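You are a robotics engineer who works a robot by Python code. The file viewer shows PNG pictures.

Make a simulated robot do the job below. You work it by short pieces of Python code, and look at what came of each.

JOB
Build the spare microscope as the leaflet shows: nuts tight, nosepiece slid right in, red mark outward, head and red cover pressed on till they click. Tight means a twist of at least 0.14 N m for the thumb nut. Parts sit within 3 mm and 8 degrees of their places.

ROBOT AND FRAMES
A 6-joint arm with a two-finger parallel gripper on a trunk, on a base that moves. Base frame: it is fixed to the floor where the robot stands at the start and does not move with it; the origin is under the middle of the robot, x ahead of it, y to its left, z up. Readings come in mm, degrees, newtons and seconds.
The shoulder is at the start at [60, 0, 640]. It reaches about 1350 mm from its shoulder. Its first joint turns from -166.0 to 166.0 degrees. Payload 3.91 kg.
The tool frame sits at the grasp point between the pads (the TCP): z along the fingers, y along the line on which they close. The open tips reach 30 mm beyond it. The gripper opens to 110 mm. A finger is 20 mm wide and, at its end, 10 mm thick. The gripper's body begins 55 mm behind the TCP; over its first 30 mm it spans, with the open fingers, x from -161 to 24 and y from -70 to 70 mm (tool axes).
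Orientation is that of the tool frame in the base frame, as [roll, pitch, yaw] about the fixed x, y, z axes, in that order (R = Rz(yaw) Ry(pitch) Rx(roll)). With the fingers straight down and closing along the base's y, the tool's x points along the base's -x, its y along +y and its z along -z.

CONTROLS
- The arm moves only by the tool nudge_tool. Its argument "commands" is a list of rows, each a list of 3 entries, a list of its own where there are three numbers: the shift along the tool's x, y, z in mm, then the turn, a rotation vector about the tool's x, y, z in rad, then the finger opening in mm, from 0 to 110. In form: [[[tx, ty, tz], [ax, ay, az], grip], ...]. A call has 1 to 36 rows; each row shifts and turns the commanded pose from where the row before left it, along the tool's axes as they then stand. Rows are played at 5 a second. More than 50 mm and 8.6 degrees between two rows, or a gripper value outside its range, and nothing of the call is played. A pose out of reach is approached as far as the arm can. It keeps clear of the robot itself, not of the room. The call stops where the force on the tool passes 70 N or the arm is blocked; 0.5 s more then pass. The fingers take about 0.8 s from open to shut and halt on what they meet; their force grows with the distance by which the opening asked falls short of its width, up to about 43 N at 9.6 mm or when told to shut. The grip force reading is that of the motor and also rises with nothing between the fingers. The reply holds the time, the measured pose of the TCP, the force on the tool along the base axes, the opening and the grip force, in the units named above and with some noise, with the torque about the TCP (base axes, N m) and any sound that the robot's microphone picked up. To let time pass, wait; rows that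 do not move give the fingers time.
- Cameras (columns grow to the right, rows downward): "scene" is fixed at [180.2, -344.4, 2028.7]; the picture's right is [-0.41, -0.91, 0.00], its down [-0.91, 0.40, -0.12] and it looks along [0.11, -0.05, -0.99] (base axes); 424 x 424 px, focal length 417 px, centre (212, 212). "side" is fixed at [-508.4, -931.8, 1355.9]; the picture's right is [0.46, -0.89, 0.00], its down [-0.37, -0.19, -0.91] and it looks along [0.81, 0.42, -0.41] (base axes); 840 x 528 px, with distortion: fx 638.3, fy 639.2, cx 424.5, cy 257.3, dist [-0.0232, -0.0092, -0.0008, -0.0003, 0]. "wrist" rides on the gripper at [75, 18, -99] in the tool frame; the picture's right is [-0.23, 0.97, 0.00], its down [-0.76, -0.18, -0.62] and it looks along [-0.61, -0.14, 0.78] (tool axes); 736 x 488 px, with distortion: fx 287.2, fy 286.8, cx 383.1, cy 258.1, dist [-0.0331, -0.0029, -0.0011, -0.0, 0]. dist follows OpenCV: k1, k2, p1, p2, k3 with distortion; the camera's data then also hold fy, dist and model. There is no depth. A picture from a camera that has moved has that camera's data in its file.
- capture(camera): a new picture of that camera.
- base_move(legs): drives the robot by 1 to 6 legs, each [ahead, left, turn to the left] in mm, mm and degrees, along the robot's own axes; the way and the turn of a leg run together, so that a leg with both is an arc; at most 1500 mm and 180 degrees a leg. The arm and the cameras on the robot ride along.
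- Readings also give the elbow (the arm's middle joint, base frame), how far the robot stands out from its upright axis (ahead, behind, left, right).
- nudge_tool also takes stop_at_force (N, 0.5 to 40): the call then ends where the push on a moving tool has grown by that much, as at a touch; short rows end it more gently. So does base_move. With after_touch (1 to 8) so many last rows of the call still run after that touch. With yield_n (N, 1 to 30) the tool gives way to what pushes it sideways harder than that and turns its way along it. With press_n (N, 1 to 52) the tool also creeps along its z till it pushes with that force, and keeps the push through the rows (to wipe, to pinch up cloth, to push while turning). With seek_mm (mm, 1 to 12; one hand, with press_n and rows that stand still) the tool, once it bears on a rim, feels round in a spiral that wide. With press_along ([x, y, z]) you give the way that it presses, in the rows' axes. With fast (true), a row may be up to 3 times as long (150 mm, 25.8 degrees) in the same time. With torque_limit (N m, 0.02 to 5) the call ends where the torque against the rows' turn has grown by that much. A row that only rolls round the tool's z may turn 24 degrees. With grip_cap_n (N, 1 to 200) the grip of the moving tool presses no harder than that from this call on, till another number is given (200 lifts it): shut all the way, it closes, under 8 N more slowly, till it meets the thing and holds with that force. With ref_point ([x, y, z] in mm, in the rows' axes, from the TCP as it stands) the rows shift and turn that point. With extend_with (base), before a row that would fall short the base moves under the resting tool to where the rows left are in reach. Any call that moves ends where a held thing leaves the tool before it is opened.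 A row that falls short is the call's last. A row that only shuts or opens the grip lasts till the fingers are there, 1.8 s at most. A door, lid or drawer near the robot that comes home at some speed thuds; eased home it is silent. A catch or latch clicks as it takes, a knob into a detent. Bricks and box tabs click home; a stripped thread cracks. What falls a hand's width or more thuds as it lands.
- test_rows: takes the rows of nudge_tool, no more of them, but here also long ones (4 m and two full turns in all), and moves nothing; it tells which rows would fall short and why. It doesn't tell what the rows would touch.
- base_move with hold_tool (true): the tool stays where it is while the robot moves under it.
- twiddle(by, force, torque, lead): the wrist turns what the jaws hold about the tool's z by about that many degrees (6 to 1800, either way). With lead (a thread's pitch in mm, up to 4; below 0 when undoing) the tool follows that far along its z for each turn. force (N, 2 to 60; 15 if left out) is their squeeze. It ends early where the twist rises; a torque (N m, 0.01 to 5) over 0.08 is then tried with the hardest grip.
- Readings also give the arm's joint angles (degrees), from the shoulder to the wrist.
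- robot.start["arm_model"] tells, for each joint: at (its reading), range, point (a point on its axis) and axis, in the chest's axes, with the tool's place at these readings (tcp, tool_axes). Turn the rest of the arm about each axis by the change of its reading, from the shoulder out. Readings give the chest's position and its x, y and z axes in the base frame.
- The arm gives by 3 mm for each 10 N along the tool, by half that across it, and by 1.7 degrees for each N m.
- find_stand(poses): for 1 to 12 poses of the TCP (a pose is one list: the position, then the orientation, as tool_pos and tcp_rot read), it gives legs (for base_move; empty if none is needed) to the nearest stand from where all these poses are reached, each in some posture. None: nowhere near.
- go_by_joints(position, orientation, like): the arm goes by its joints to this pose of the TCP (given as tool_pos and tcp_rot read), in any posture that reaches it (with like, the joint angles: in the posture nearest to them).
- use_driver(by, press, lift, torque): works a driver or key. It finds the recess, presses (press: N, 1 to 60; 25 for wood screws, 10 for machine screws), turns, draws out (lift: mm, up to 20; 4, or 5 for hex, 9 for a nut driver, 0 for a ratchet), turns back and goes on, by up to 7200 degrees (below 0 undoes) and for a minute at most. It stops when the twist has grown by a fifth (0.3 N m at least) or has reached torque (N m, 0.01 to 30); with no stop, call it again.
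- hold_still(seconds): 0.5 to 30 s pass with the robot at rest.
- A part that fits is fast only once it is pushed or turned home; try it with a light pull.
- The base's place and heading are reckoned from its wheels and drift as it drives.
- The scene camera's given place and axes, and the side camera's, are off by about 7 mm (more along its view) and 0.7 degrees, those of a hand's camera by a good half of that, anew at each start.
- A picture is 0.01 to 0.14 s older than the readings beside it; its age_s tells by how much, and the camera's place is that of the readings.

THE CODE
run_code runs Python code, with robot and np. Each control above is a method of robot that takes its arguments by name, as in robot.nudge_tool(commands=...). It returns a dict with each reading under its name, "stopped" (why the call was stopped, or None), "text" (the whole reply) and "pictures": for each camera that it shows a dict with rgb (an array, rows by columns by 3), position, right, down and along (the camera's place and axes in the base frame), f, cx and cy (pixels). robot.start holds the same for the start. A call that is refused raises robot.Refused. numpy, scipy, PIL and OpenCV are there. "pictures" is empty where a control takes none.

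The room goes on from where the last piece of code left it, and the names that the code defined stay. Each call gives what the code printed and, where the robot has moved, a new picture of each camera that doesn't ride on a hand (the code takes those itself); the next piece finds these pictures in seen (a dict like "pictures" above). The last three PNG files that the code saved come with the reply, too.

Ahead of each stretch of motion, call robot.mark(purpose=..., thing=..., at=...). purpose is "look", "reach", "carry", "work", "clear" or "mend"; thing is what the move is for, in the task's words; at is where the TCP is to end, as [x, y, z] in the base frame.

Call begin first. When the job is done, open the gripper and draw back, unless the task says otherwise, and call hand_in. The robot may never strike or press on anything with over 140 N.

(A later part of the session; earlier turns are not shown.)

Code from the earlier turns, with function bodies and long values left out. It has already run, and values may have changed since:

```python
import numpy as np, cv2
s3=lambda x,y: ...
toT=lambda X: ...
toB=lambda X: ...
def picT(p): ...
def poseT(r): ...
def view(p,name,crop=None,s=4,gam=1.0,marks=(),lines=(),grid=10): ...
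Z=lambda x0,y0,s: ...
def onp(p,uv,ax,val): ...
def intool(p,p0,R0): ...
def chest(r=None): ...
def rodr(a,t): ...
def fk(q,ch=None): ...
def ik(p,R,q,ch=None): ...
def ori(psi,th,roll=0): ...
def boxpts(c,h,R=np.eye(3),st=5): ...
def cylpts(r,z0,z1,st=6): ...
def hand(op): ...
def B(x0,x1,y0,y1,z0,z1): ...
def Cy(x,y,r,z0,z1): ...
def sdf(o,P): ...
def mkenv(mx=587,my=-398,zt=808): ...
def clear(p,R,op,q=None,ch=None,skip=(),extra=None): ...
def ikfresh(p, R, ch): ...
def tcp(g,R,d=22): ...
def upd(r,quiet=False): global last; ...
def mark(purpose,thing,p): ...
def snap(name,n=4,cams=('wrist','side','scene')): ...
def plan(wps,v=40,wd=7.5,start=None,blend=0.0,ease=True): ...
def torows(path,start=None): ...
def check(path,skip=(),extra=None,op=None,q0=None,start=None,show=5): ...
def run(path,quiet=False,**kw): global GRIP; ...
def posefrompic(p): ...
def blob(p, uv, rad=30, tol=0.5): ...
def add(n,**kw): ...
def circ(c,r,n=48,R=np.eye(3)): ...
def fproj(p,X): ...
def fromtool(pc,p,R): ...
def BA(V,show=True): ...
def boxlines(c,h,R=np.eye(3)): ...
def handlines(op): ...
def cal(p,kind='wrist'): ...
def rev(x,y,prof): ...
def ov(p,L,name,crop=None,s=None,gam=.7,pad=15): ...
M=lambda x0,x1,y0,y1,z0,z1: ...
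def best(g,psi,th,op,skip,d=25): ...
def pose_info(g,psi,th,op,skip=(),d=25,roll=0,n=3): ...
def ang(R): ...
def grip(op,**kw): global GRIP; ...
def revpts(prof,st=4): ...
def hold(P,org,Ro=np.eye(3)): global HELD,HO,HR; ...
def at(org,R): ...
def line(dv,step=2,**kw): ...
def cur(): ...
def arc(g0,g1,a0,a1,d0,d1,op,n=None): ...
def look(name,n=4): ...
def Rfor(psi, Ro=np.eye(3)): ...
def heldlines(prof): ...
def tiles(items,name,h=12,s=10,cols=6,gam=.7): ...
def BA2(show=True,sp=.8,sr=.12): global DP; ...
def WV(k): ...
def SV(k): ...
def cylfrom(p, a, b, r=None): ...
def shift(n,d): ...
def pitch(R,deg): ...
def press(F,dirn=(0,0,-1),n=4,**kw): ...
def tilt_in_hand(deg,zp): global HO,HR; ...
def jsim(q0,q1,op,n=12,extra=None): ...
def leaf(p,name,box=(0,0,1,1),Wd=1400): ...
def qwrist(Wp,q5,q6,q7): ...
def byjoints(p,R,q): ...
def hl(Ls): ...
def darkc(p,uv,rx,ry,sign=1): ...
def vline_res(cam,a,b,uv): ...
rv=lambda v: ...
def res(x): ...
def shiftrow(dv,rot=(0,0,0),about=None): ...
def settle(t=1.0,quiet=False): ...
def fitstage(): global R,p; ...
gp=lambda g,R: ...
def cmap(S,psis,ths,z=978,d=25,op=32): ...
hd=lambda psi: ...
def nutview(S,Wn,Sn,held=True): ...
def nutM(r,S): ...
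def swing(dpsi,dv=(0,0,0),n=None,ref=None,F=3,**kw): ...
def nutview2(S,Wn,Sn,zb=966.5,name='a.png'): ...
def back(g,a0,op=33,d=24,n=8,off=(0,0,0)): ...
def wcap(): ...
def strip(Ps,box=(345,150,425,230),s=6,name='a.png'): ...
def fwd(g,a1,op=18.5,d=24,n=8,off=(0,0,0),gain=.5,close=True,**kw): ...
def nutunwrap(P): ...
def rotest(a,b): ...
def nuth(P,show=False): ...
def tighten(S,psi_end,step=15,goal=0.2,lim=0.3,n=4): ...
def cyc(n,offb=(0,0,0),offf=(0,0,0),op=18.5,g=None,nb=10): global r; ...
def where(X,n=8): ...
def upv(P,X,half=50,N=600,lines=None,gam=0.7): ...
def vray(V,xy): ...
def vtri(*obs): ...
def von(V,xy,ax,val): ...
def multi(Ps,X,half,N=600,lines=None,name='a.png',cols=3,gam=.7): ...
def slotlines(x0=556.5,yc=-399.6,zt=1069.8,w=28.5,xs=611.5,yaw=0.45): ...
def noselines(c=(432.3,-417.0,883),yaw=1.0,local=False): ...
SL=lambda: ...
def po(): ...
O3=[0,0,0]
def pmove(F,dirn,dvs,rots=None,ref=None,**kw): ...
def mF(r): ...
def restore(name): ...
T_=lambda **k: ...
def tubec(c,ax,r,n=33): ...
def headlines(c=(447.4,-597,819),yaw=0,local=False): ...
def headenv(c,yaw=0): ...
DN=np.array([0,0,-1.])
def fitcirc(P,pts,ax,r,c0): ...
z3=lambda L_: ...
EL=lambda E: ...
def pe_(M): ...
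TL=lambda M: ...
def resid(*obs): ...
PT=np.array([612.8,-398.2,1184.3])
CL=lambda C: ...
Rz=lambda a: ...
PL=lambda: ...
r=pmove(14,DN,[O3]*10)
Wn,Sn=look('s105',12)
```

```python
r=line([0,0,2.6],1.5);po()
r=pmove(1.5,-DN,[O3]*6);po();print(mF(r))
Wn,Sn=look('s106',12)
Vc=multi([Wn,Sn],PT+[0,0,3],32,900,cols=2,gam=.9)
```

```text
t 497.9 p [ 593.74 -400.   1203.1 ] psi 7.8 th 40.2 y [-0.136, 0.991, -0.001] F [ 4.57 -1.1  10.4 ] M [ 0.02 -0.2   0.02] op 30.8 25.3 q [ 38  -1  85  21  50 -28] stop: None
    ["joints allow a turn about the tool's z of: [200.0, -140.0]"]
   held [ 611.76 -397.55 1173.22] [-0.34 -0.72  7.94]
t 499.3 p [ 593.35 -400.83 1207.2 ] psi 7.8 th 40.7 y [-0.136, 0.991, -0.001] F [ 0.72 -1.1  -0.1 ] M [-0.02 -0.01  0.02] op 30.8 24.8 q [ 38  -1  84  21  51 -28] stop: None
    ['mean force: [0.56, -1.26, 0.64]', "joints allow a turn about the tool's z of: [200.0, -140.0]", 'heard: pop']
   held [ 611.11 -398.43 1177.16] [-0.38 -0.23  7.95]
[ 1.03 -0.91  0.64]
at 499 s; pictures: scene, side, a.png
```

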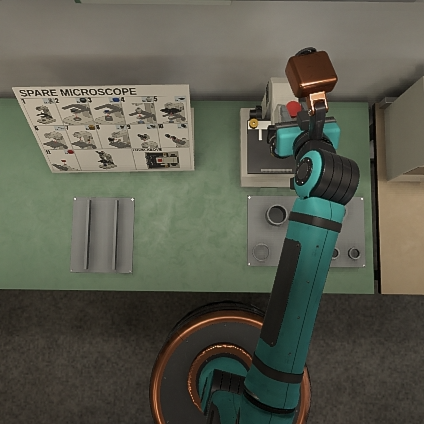

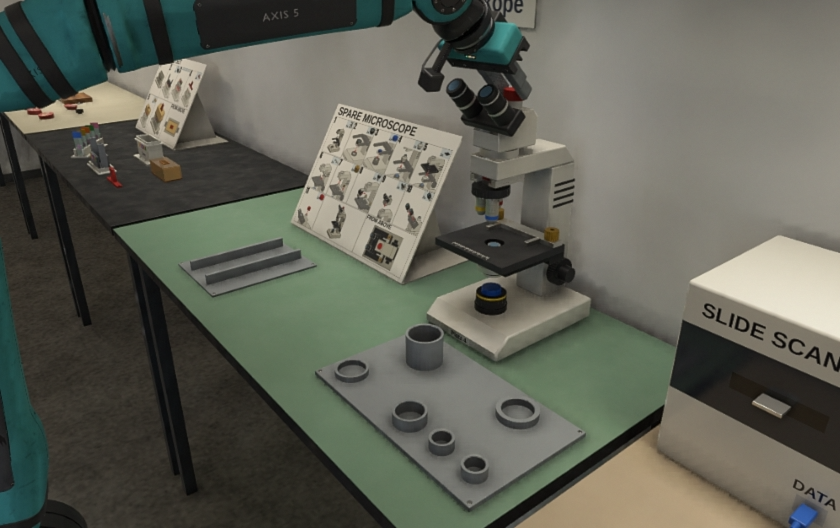

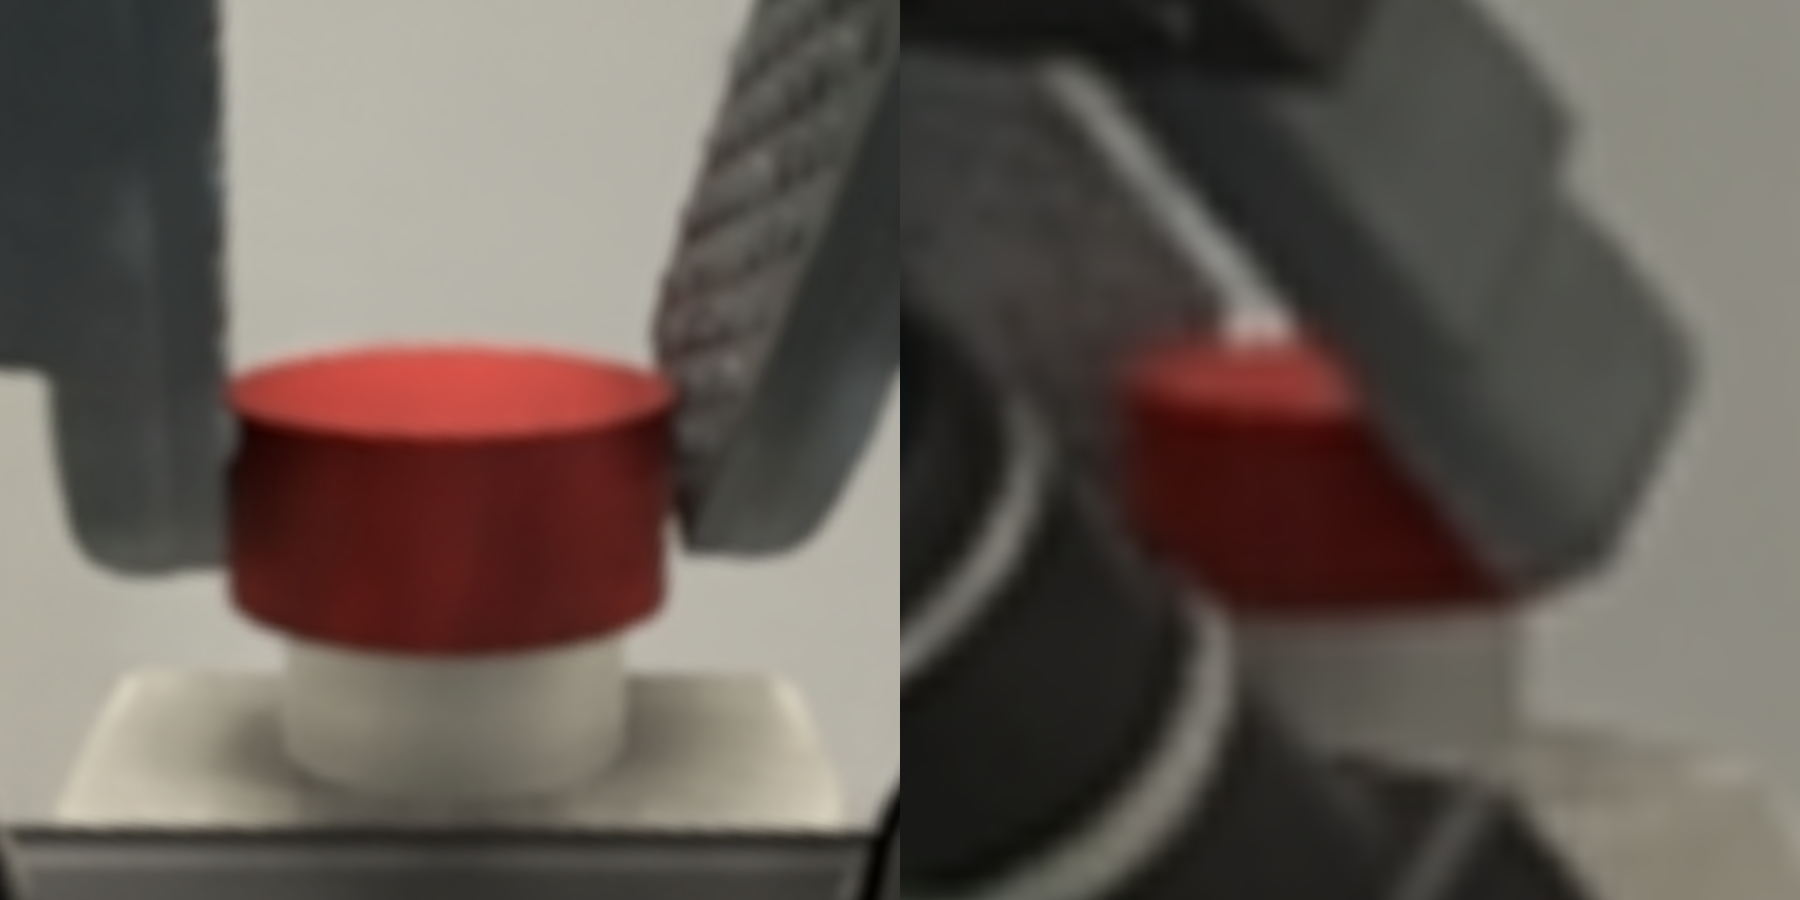

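```python
mark('mend','red cover',at(PT-[0,0,11],Rz(8)))
r=line([.2,0,5.5],3);po()
r=pmove(3,DN,[O3]*10);o=po();print(mF(r))
Wn,Sn=look('s107',12)
Vc=multi([Wn,Sn],PT+[0,0,3],32,900,cols=2,gam=.9)
```

```text
t 500.1 p [ 592.86 -400.73 1213.1 ] psi 7.8 th 40.7 y [-0.136, 0.991, -0.001] F [-0.19 -0.31 -1.5 ] M [ 0.03 -0.03 -0.01] op 30.8 25.7 q [ 38  -1  83  21  52 -27] stop: None
    ["joints allow a turn about the tool's z of: [200.0, -140.0]"]
   held [ 610.63 -398.32 1183.06] [-0.38 -0.23  7.95]
t 502.5 p [ 594.5  -399.76 1204.5 ] psi 7.8 th 40.7 y [-0.136, 0.991, -0.001] F [ 0.38 -0.6   0.9 ] M [ 0.01 -0.03  0.  ] op 30.8 25.5 q [ 38  -1  84  21  51 -28] stop: None
    ['mean force: [-0.2, -0.05, 0.0]', "joints allow a turn about the tool's z of: [200.0, -140.0]"]
   held [ 612.27 -397.35 1174.46] [-0.38 -0.23  7.95]
[-0.16 -0.13  0.  ]
at 503 s; pictures: scene, side, a.png
```

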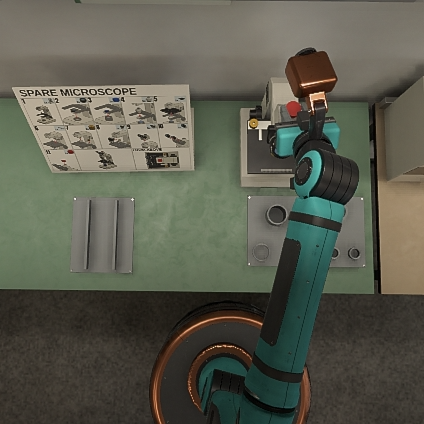

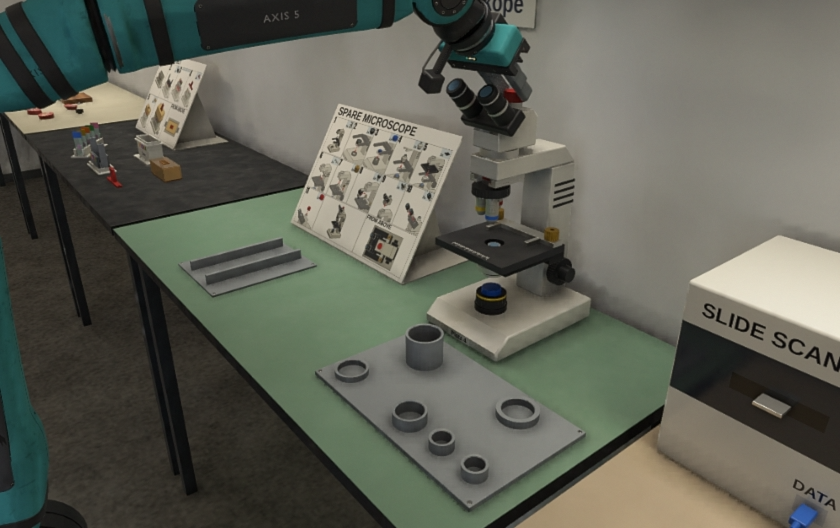

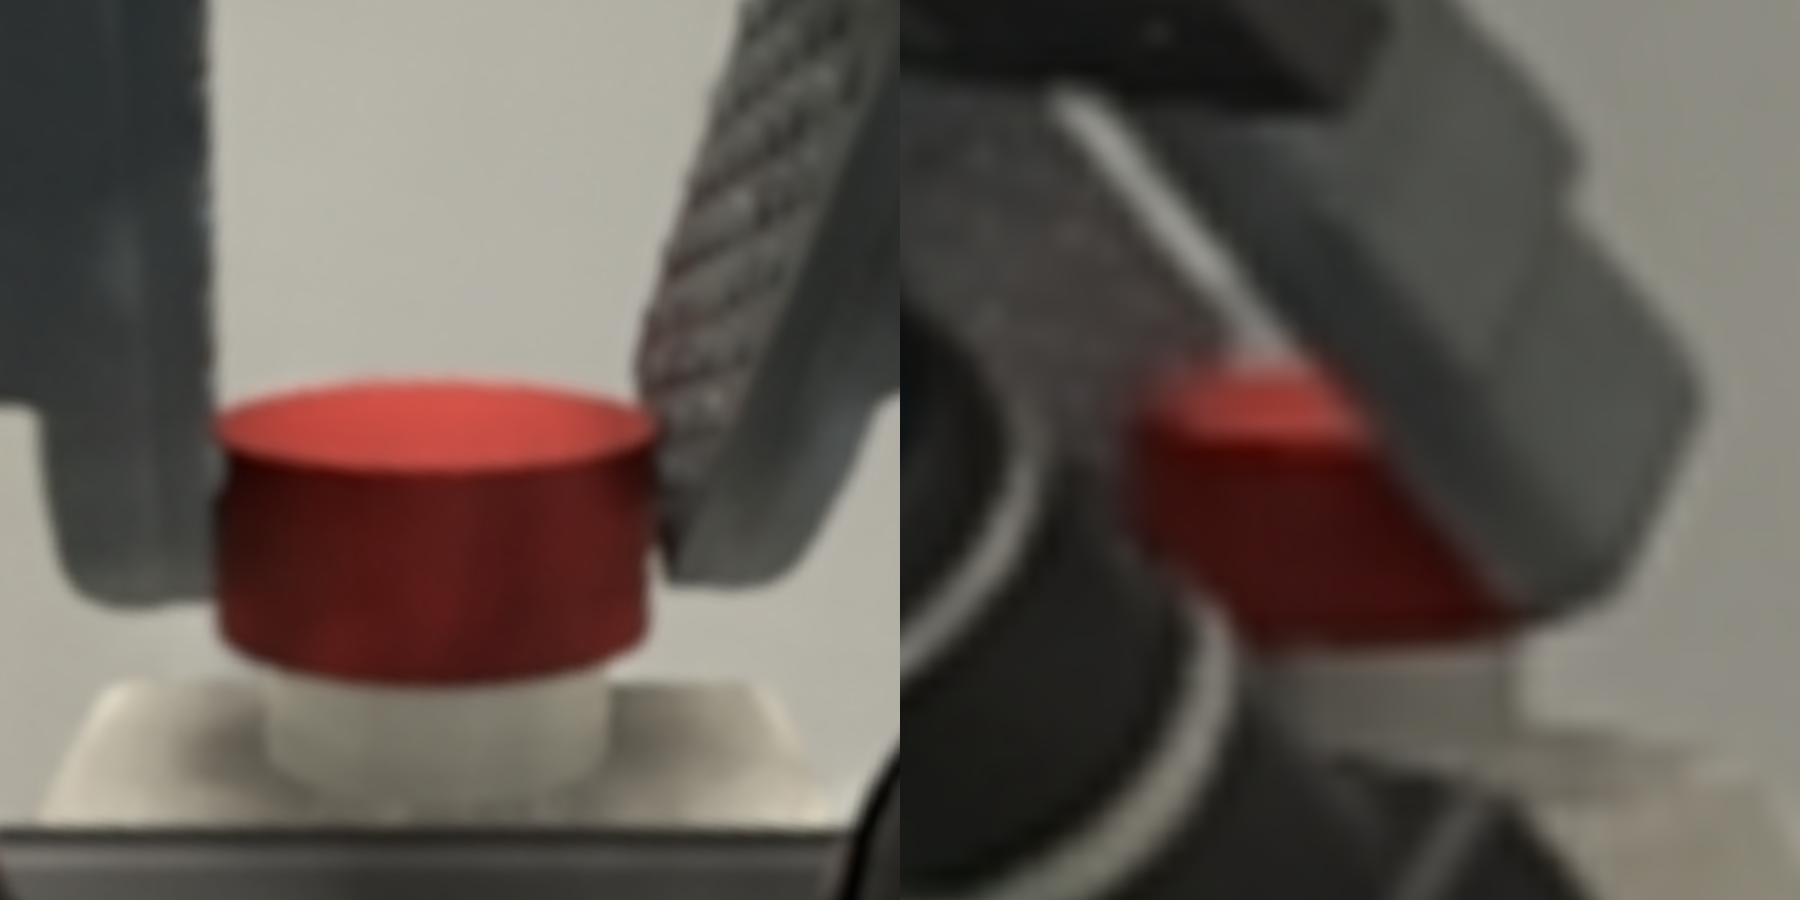

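```python
mark('work','red cover',at(PT-[0,0,11],Rz(8)))
r=pmove(14,DN,[O3]*8);o0=po();snapped='snap' in r['text'] and 'pop' not in r['text']
if snapped:
    Fz=r['ft_force'][2]
    for k in range(6):
        dz=float(np.clip((Fz+1.2)/3.2,.35,4.5));p,R=cur()
        r=upd(robot.nudge_tool(commands=[[(R.T@np.array([0,0,dz/2])).tolist(),O3,0]]*2+[[O3,O3,0]]*(3 if dz<2 else 0)));o=po()
        Fz=mF(r)[2];print('   dz',dz,'Fz',Fz)
        if Fz<-0.7 or 'pop' in r['text'] or o[2]>o0[2]+1.6: break
Wn,Sn=look('s108',12)
Vc=multi([Wn,Sn],PT+[0,0,3],32,900,cols=2,gam=.9)
```

```text
t 504.3 p [ 592.93 -401.13 1202.5 ] psi 7.6 th 39.9 y [-0.136, 0.991, -0.004] F [ 3.64 -1.97 15.  ] M [-0.06 -0.28 -0.03] op 30.8 25.1 q [ 38  -1  85  21  50 -28] stop: None
    ['mean force: [1.57, -1.81, 10.96]', "joints allow a turn about the tool's z of: [200.0, -140.0]", 'heard: snap']
   held [ 611.13 -398.78 1172.72] [-0.52 -1.04  7.91]
t 505.0 p [ 593.29 -401.19 1202.7 ] psi 7.7 th 40.3 y [-0.139, 0.99, -0.006] F [-0.33  1.94  6.3 ] M [-0.17 -0.12  0.04] op 30.8 24.7 q [ 38  -1  85  21  50 -28] stop: None
    ["joints allow a turn about the tool's z of: [200.0, -140.0]"]
   held [ 611.28 -398.83 1172.79] [-0.61 -0.64  8.14]
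   dz 4.5 Fz 6.3
t 505.6 p [ 593.38 -401.15 1202.8 ] psi 7.5 th 40.6 y [-0.137, 0.991, -0.008] F [-2.47 -0.13 -0.5 ] M [-0.25  0.03  0.05] op 30.8 25.4 q [ 38  -1  84  21  51 -28] stop: None
    ["joints allow a turn about the tool's z of: [200.0, -140.0]"]
   held [ 611.23 -398.92 1172.8 ] [-0.76 -0.35  7.99]
   dz 2.34375 Fz -0.5
t 506.6 p [ 593.51 -401.2  1202.9 ] psi 7.7 th 40.9 y [-0.14, 0.99, -0.006] F [-2.8   0.59 -2.9 ] M [-0.32  0.07 -0.03] op 30.8 25.6 q [ 38  -1  84  20  51 -28] stop: None
    ['mean force: [-2.3, 0.88, -1.72]', "joints allow a turn about the tool's z of: [200.0, -140.0]"]
   held [ 611.19 -398.88 1172.8 ] [-0.65 -0.05  8.14]
   dz 0.35 Fz -1.72
at 507 s; pictures: scene, side, a.png
```

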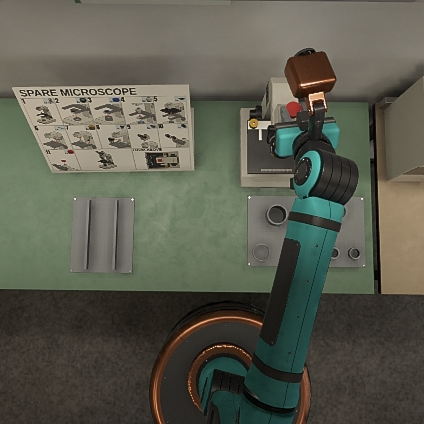

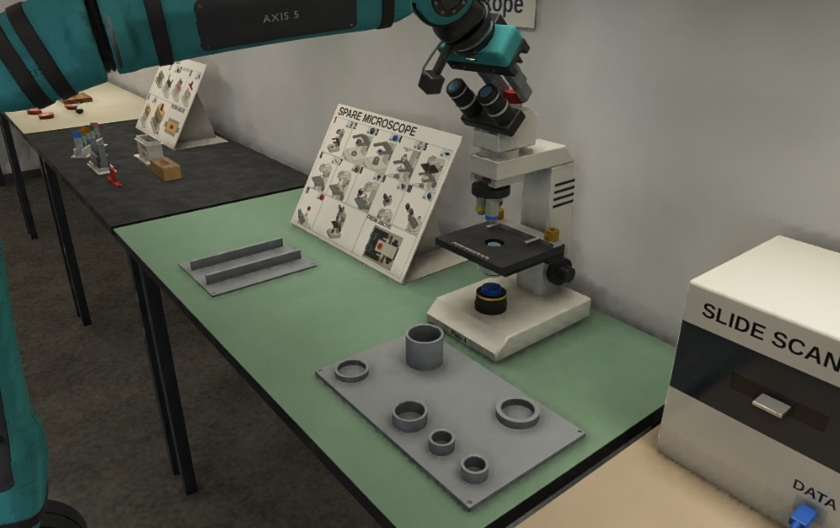

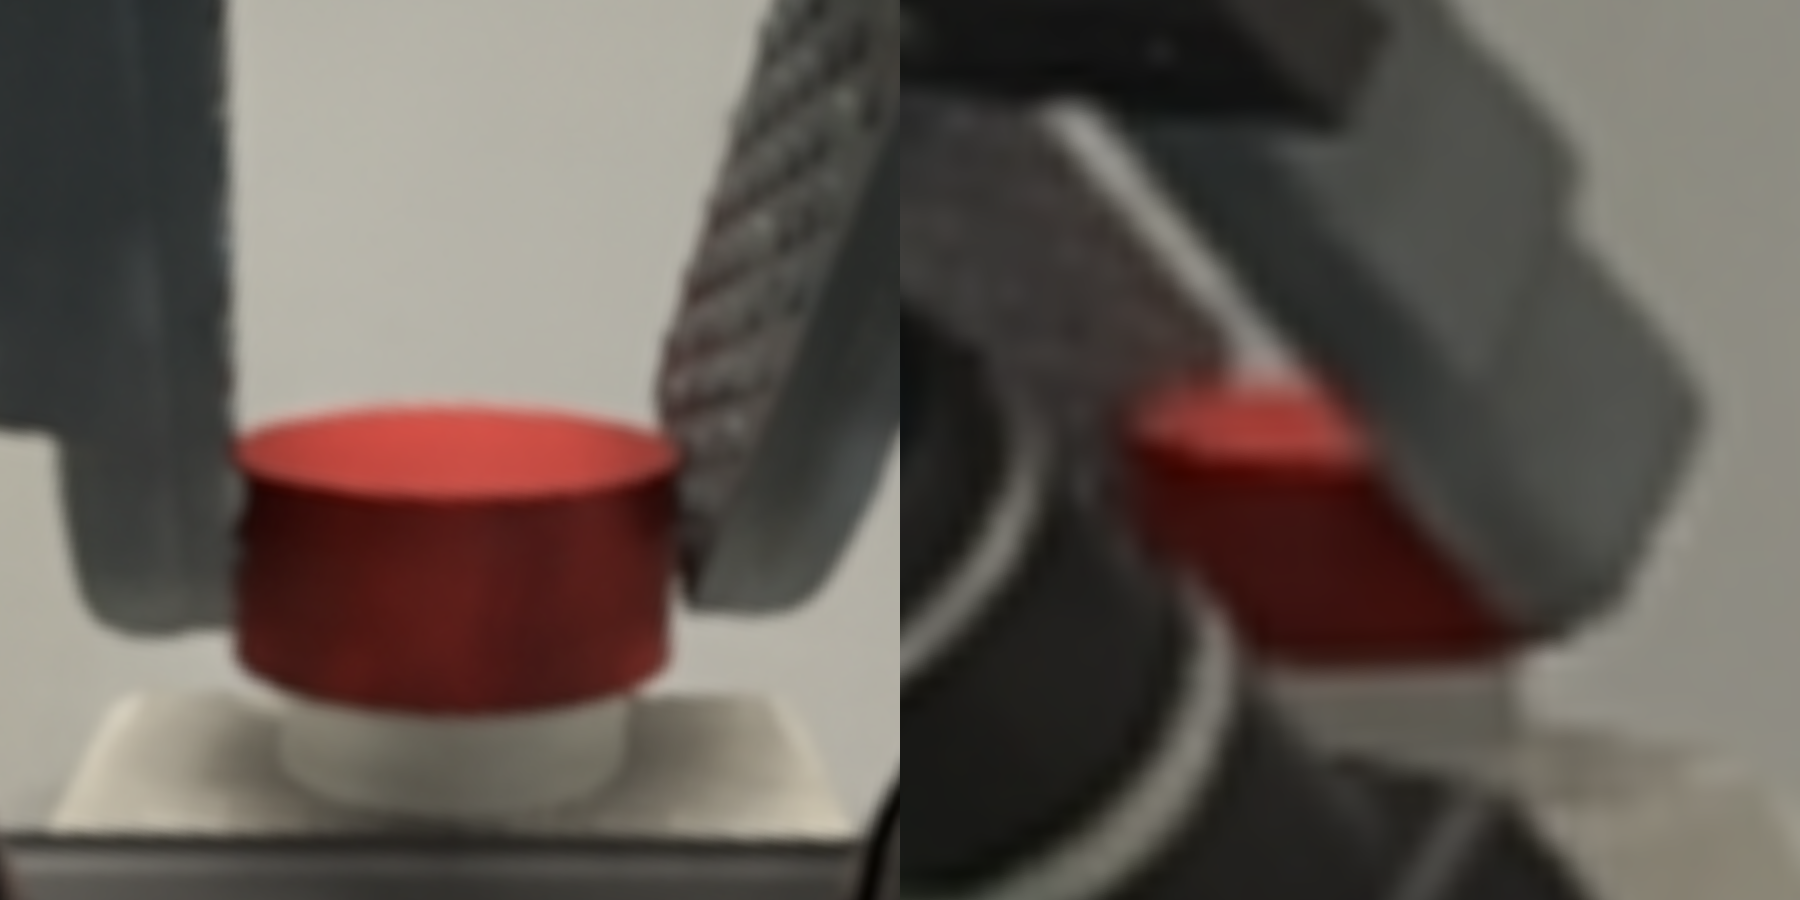

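```python
p,R=cur(); print(p,ang(R))
p1=p+np.array([0,0,70.]); p2=np.array([430,-340,1290.])
W=plan([(p1,R,50),(p2,R,50)],v=40,blend=.5)
W=[(a,b,50) for a,b,c in W]
for w in W: print(np.round(w[0],1),w[2])
check(W,show=8)
```

```text
[ 593.51 -401.2  1202.9 ] [ 8.02 40.9  -0.33]
[ 593.5 -401.2 1220.4] 50
[ 593.2 -401.1 1255.2] 50
[ 576.7 -394.9 1274.3] 50
[ 544.4 -382.8 1278. ] 50
[ 511.7 -370.6 1281.5] 50
[ 479.  -358.3 1284.9] 50
[ 446.3 -346.1 1288.3] 50
[ 430. -340. 1290.] 50
rows 8 qmin [ 35. -15.  77.  16.  51. -28.] qmax [ 38.   1.  88.  20.  60. -21.] end [ 35. -15.  88.  16.  60. -21.] maxstep 5.0 
  clear [(12.6, 0, 'fing', 'headT'), (17.2, 0, 'body', 'epL'), (18.1, 0, 'body', 'epR'), (19.6, 0, 'fing', 'head'), (24.1, 0, 'fing', 'epL'), (25.1, 0, 'fing', 'tubeL'), (26.7, 0, 'fing', 'bino'), (29.0, 0, 'fing', 'epR')]
at 507 s; pictures: none, as the robot has not moved
```

```python
mark('clear','red cover',p2)
p,R=cur()
r=robot.nudge_tool(commands=[[(R.T@np.array([0,0,-.8])).tolist(),[0,0,0],0],[[0,0,0],[0,0,0],50]]);GRIP=50;upd(r)
print(r['text'])
if 'pop' not in r['text'] and not r['stopped']:
    W=plan([(p1,R,50),(p2,R,50)],v=40,blend=.5)
    W=[(a,b,50) for a,b,c in W]
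    r=run(W); print(r['text'])
Wn,Sn=look('s109')
multi([Wn,Sn],np.array(PT)+[0,0,3],32,900,cols=2)
```

```text
t 507.4 p [ 594.03 -400.41 1203.4 ] psi 8.0 th 41.0 y [-0.139, 0.99, 0.001] F [-0.22  0.23  0.5 ] M [-0.01 -0.04  0.03] op 49.5 0.1 q [ 38  -1  84  21  51 -28] stop: None
    ["joints allow a turn about the tool's z of: [200.0, -140.0]"]
t: 507.4
tool_pos: [374.5, -610.7, 1203.4]
tcp_rot: [179.9, 49.0, 163.4]
ft_force: [-0.1, 0.3, 0.5]
moment: [-0.02, -0.03, 0.03]
opening: 49.5
gripper_force: 0.1
joint angles: [37.9, -0.6, 0.0, 84.2, 20.8, 51.2, -27.7]
elbow: [-204.1, -231.4, 1235.3]
joints allow a turn about the tool's z of: [200.0, -140.0]
robot x, y, heading: [-293.0, -209.8, -0.2]
stands out: [725.0, 305.0, 305.0, 447.0]
chest position: [-231.8, -211.8, 639.9]
chest axes: [[1.0, -0.0011, -0.0026], [0.0011, 1.0, 0.0012], [0.0026, -0.0012, 1.0]]
t 509.7 p [ 431.24 -343.17 1291.9 ] psi 7.5 th 40.8 y [-0.137, 0.991, -0.008] F [0.28 0.35 0.3 ] M [-0.01 -0.    0.  ] op 49.5 0.1 q [ 35 -14  88  16  60 -21] stop: None
    ["joints allow a turn about the tool's z of: [190.0, -150.0]"]
t: 509.7
tool_pos: [250.1, -491.1, 1291.9]
tcp_rot: [-179.3, 49.2, 163.9]
ft_force: [0.4, 0.2, 0.3]
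moment: [-0.01, 0.0, 0.0]
opening: 49.5
gripper_force: 0.1
joint angles: [35.2, -14.5, 0.0, 87.8, 16.0, 59.9, -21.0]
elbow: [-318.2, -150.0, 1226.9]
joints allow a turn about the tool's z of: [190.0, -150.0]
robot x, y, heading: [-293.0, -209.8, -0.2]
stands out: [600.0, 305.0, 305.0, 326.0]
chest position: [-232.9, -210.7, 640.3]
chest axes: [[1.0, -0.0011, -0.0016], [0.0011, 1.0, 0.0004], [0.0016, -0.0004, 1.0]]
at 510 s; pictures: scene, side, a.png
```

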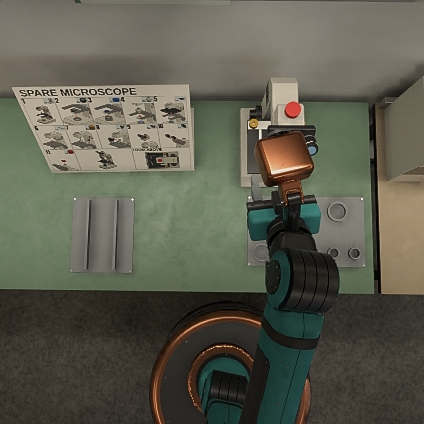

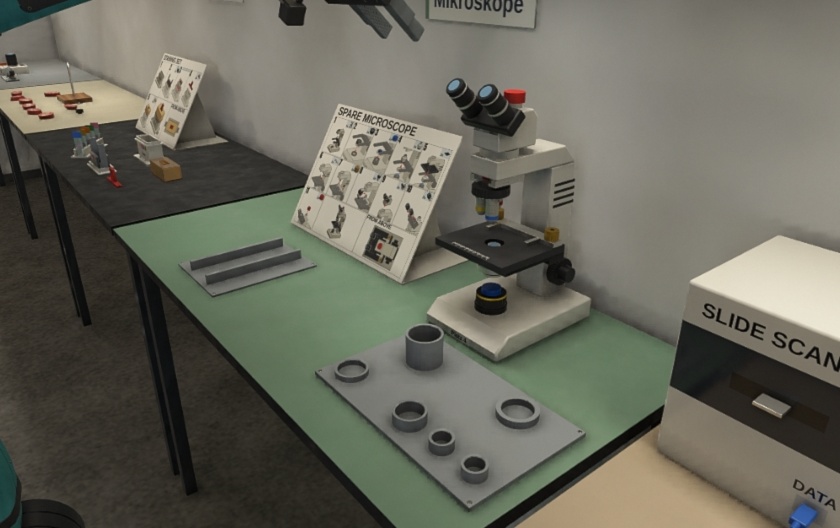

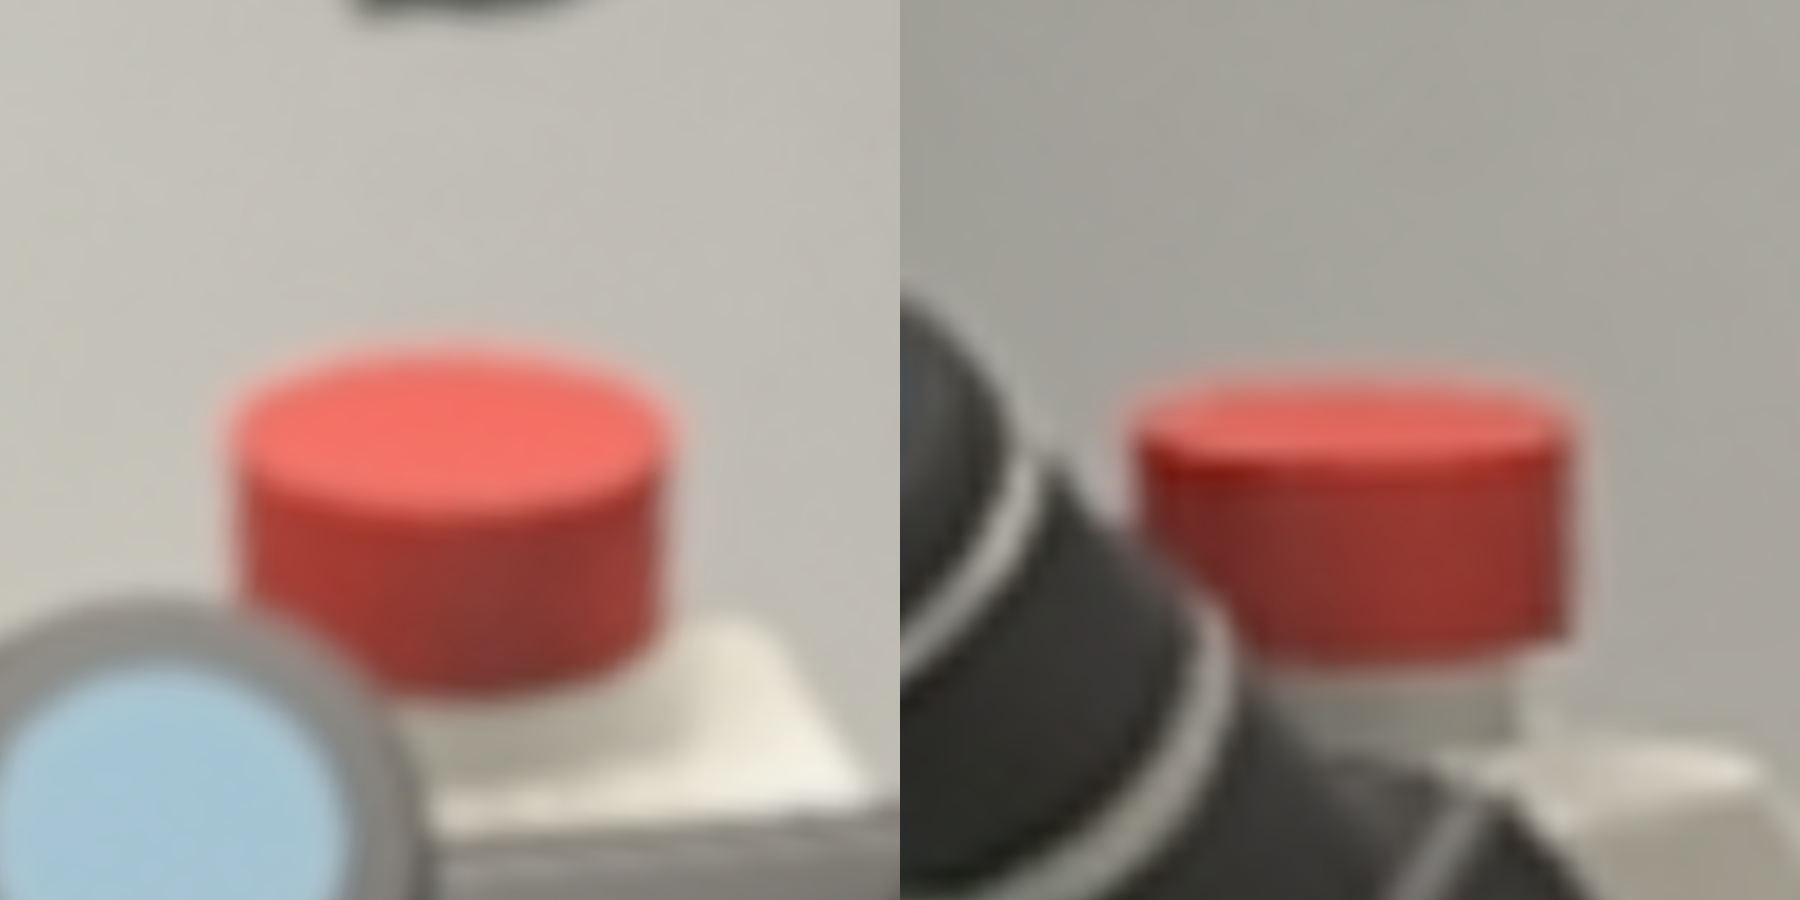

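```python
from PIL import Image
S_=np.clip(Sn['rgb'],0,255).astype(np.uint8);W_=np.clip(Wn['rgb'],0,255).astype(np.uint8)
Image.fromarray(S_[60:375,280:620]).resize((1360,1260),Image.LANCZOS).save('f1.png')
Image.fromarray(W_).resize((1472,976),Image.LANCZOS).save('f2.png')
```

```text
at 510 s; pictures: f1.png, f2.png
```

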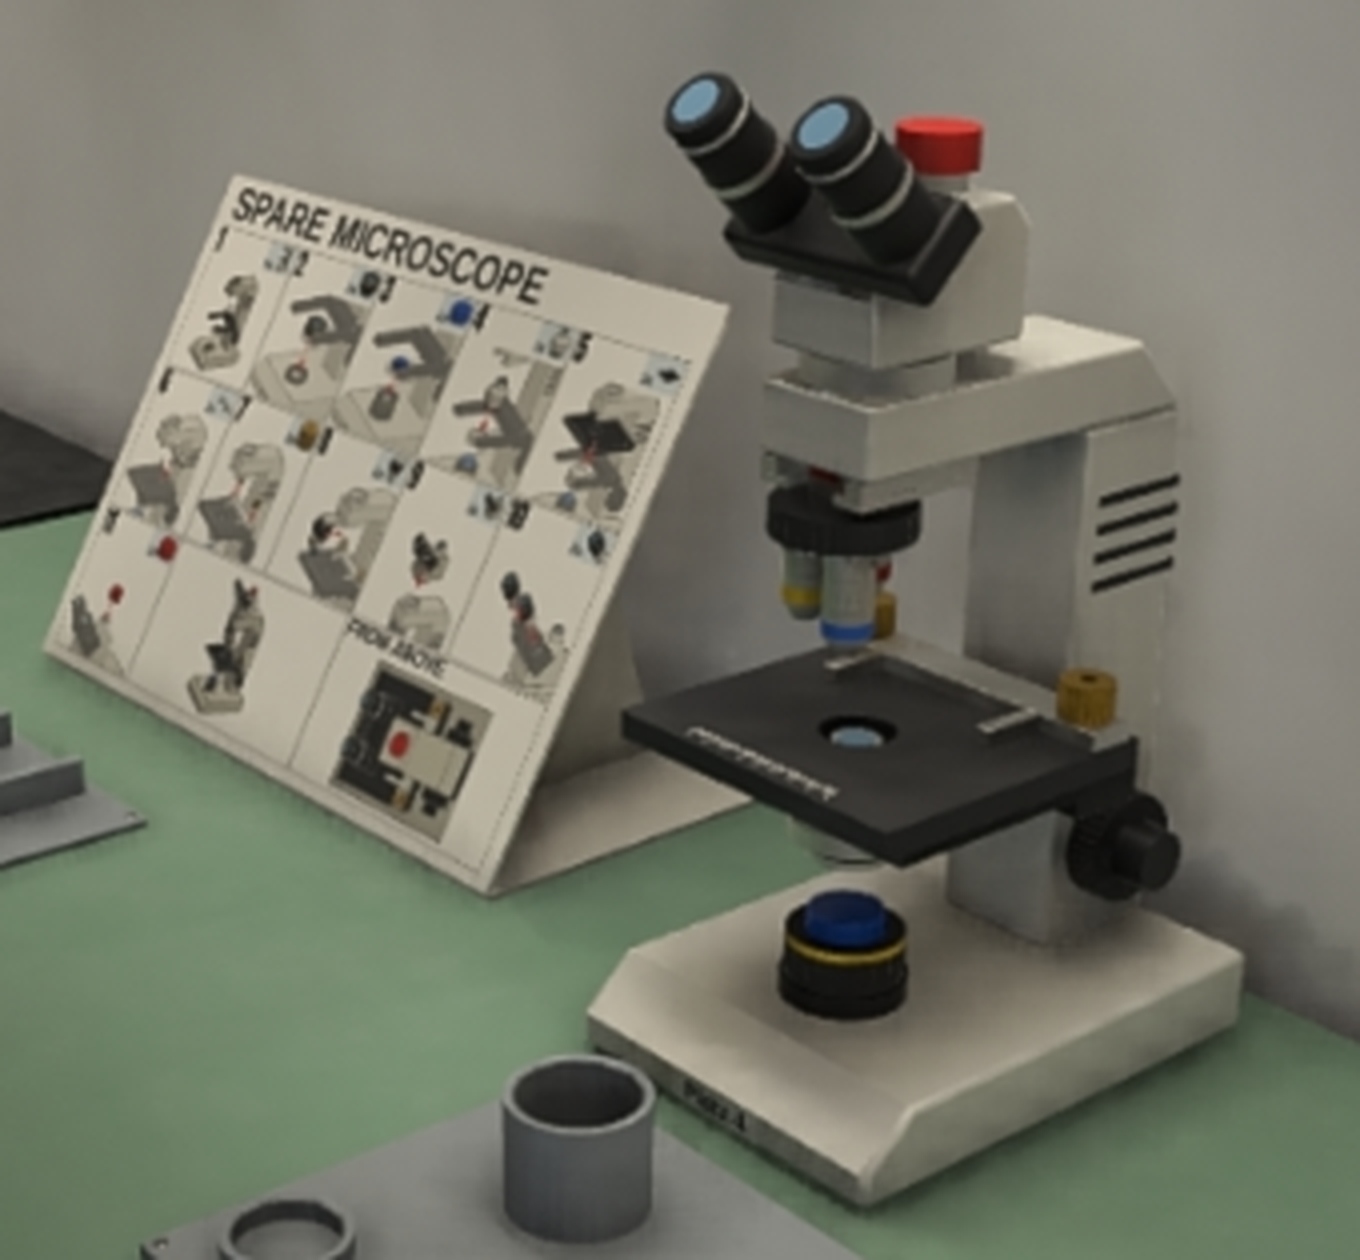

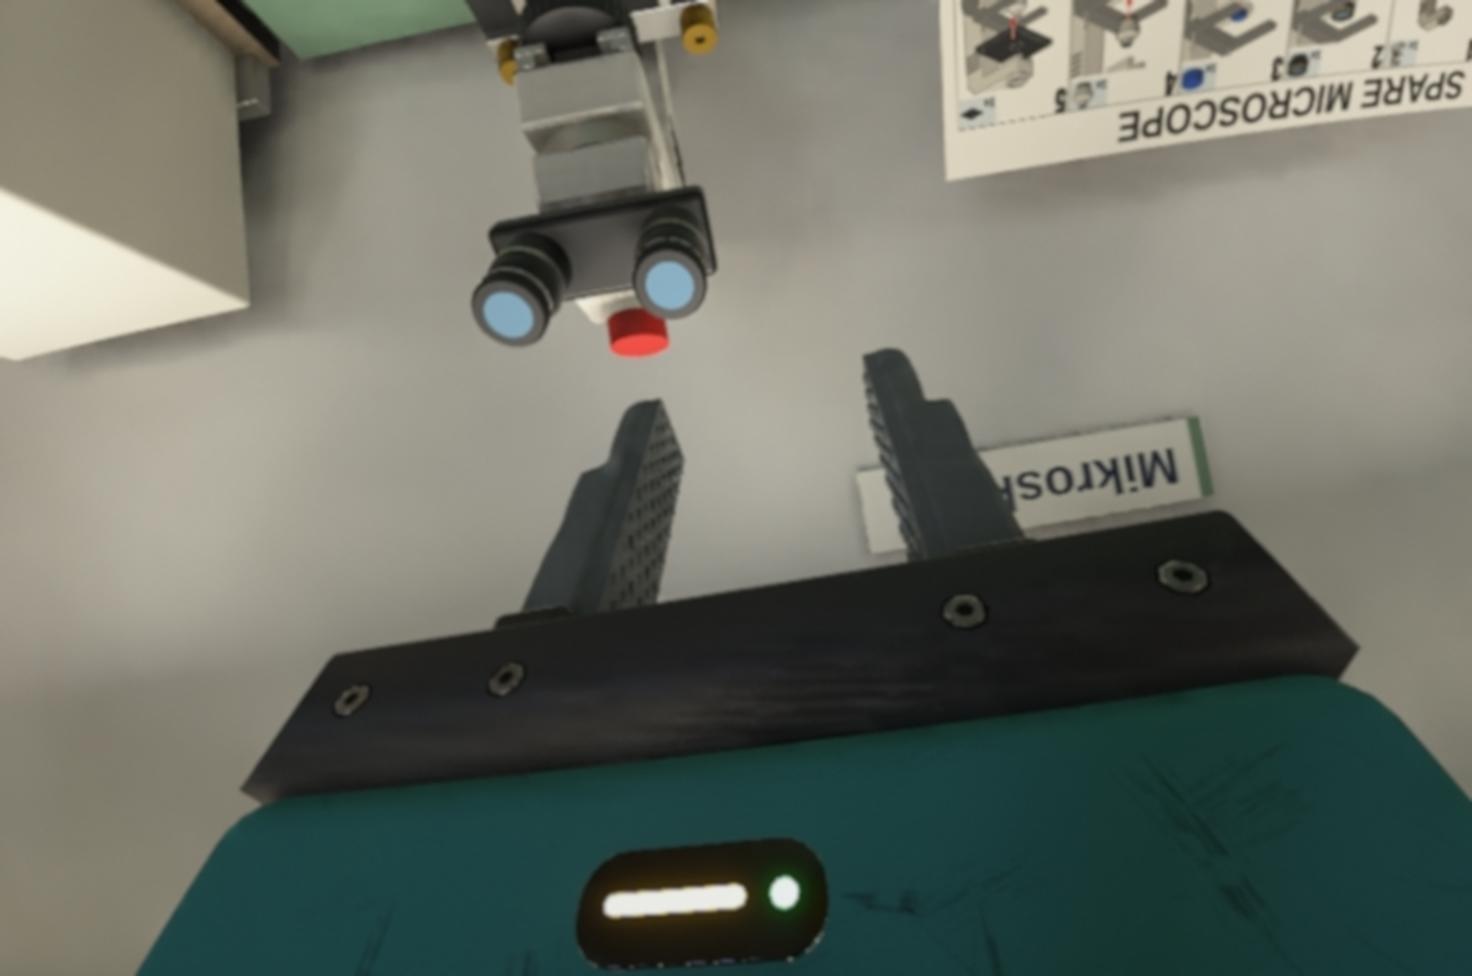

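Request:
hand_in()

```text
Handed in.
```

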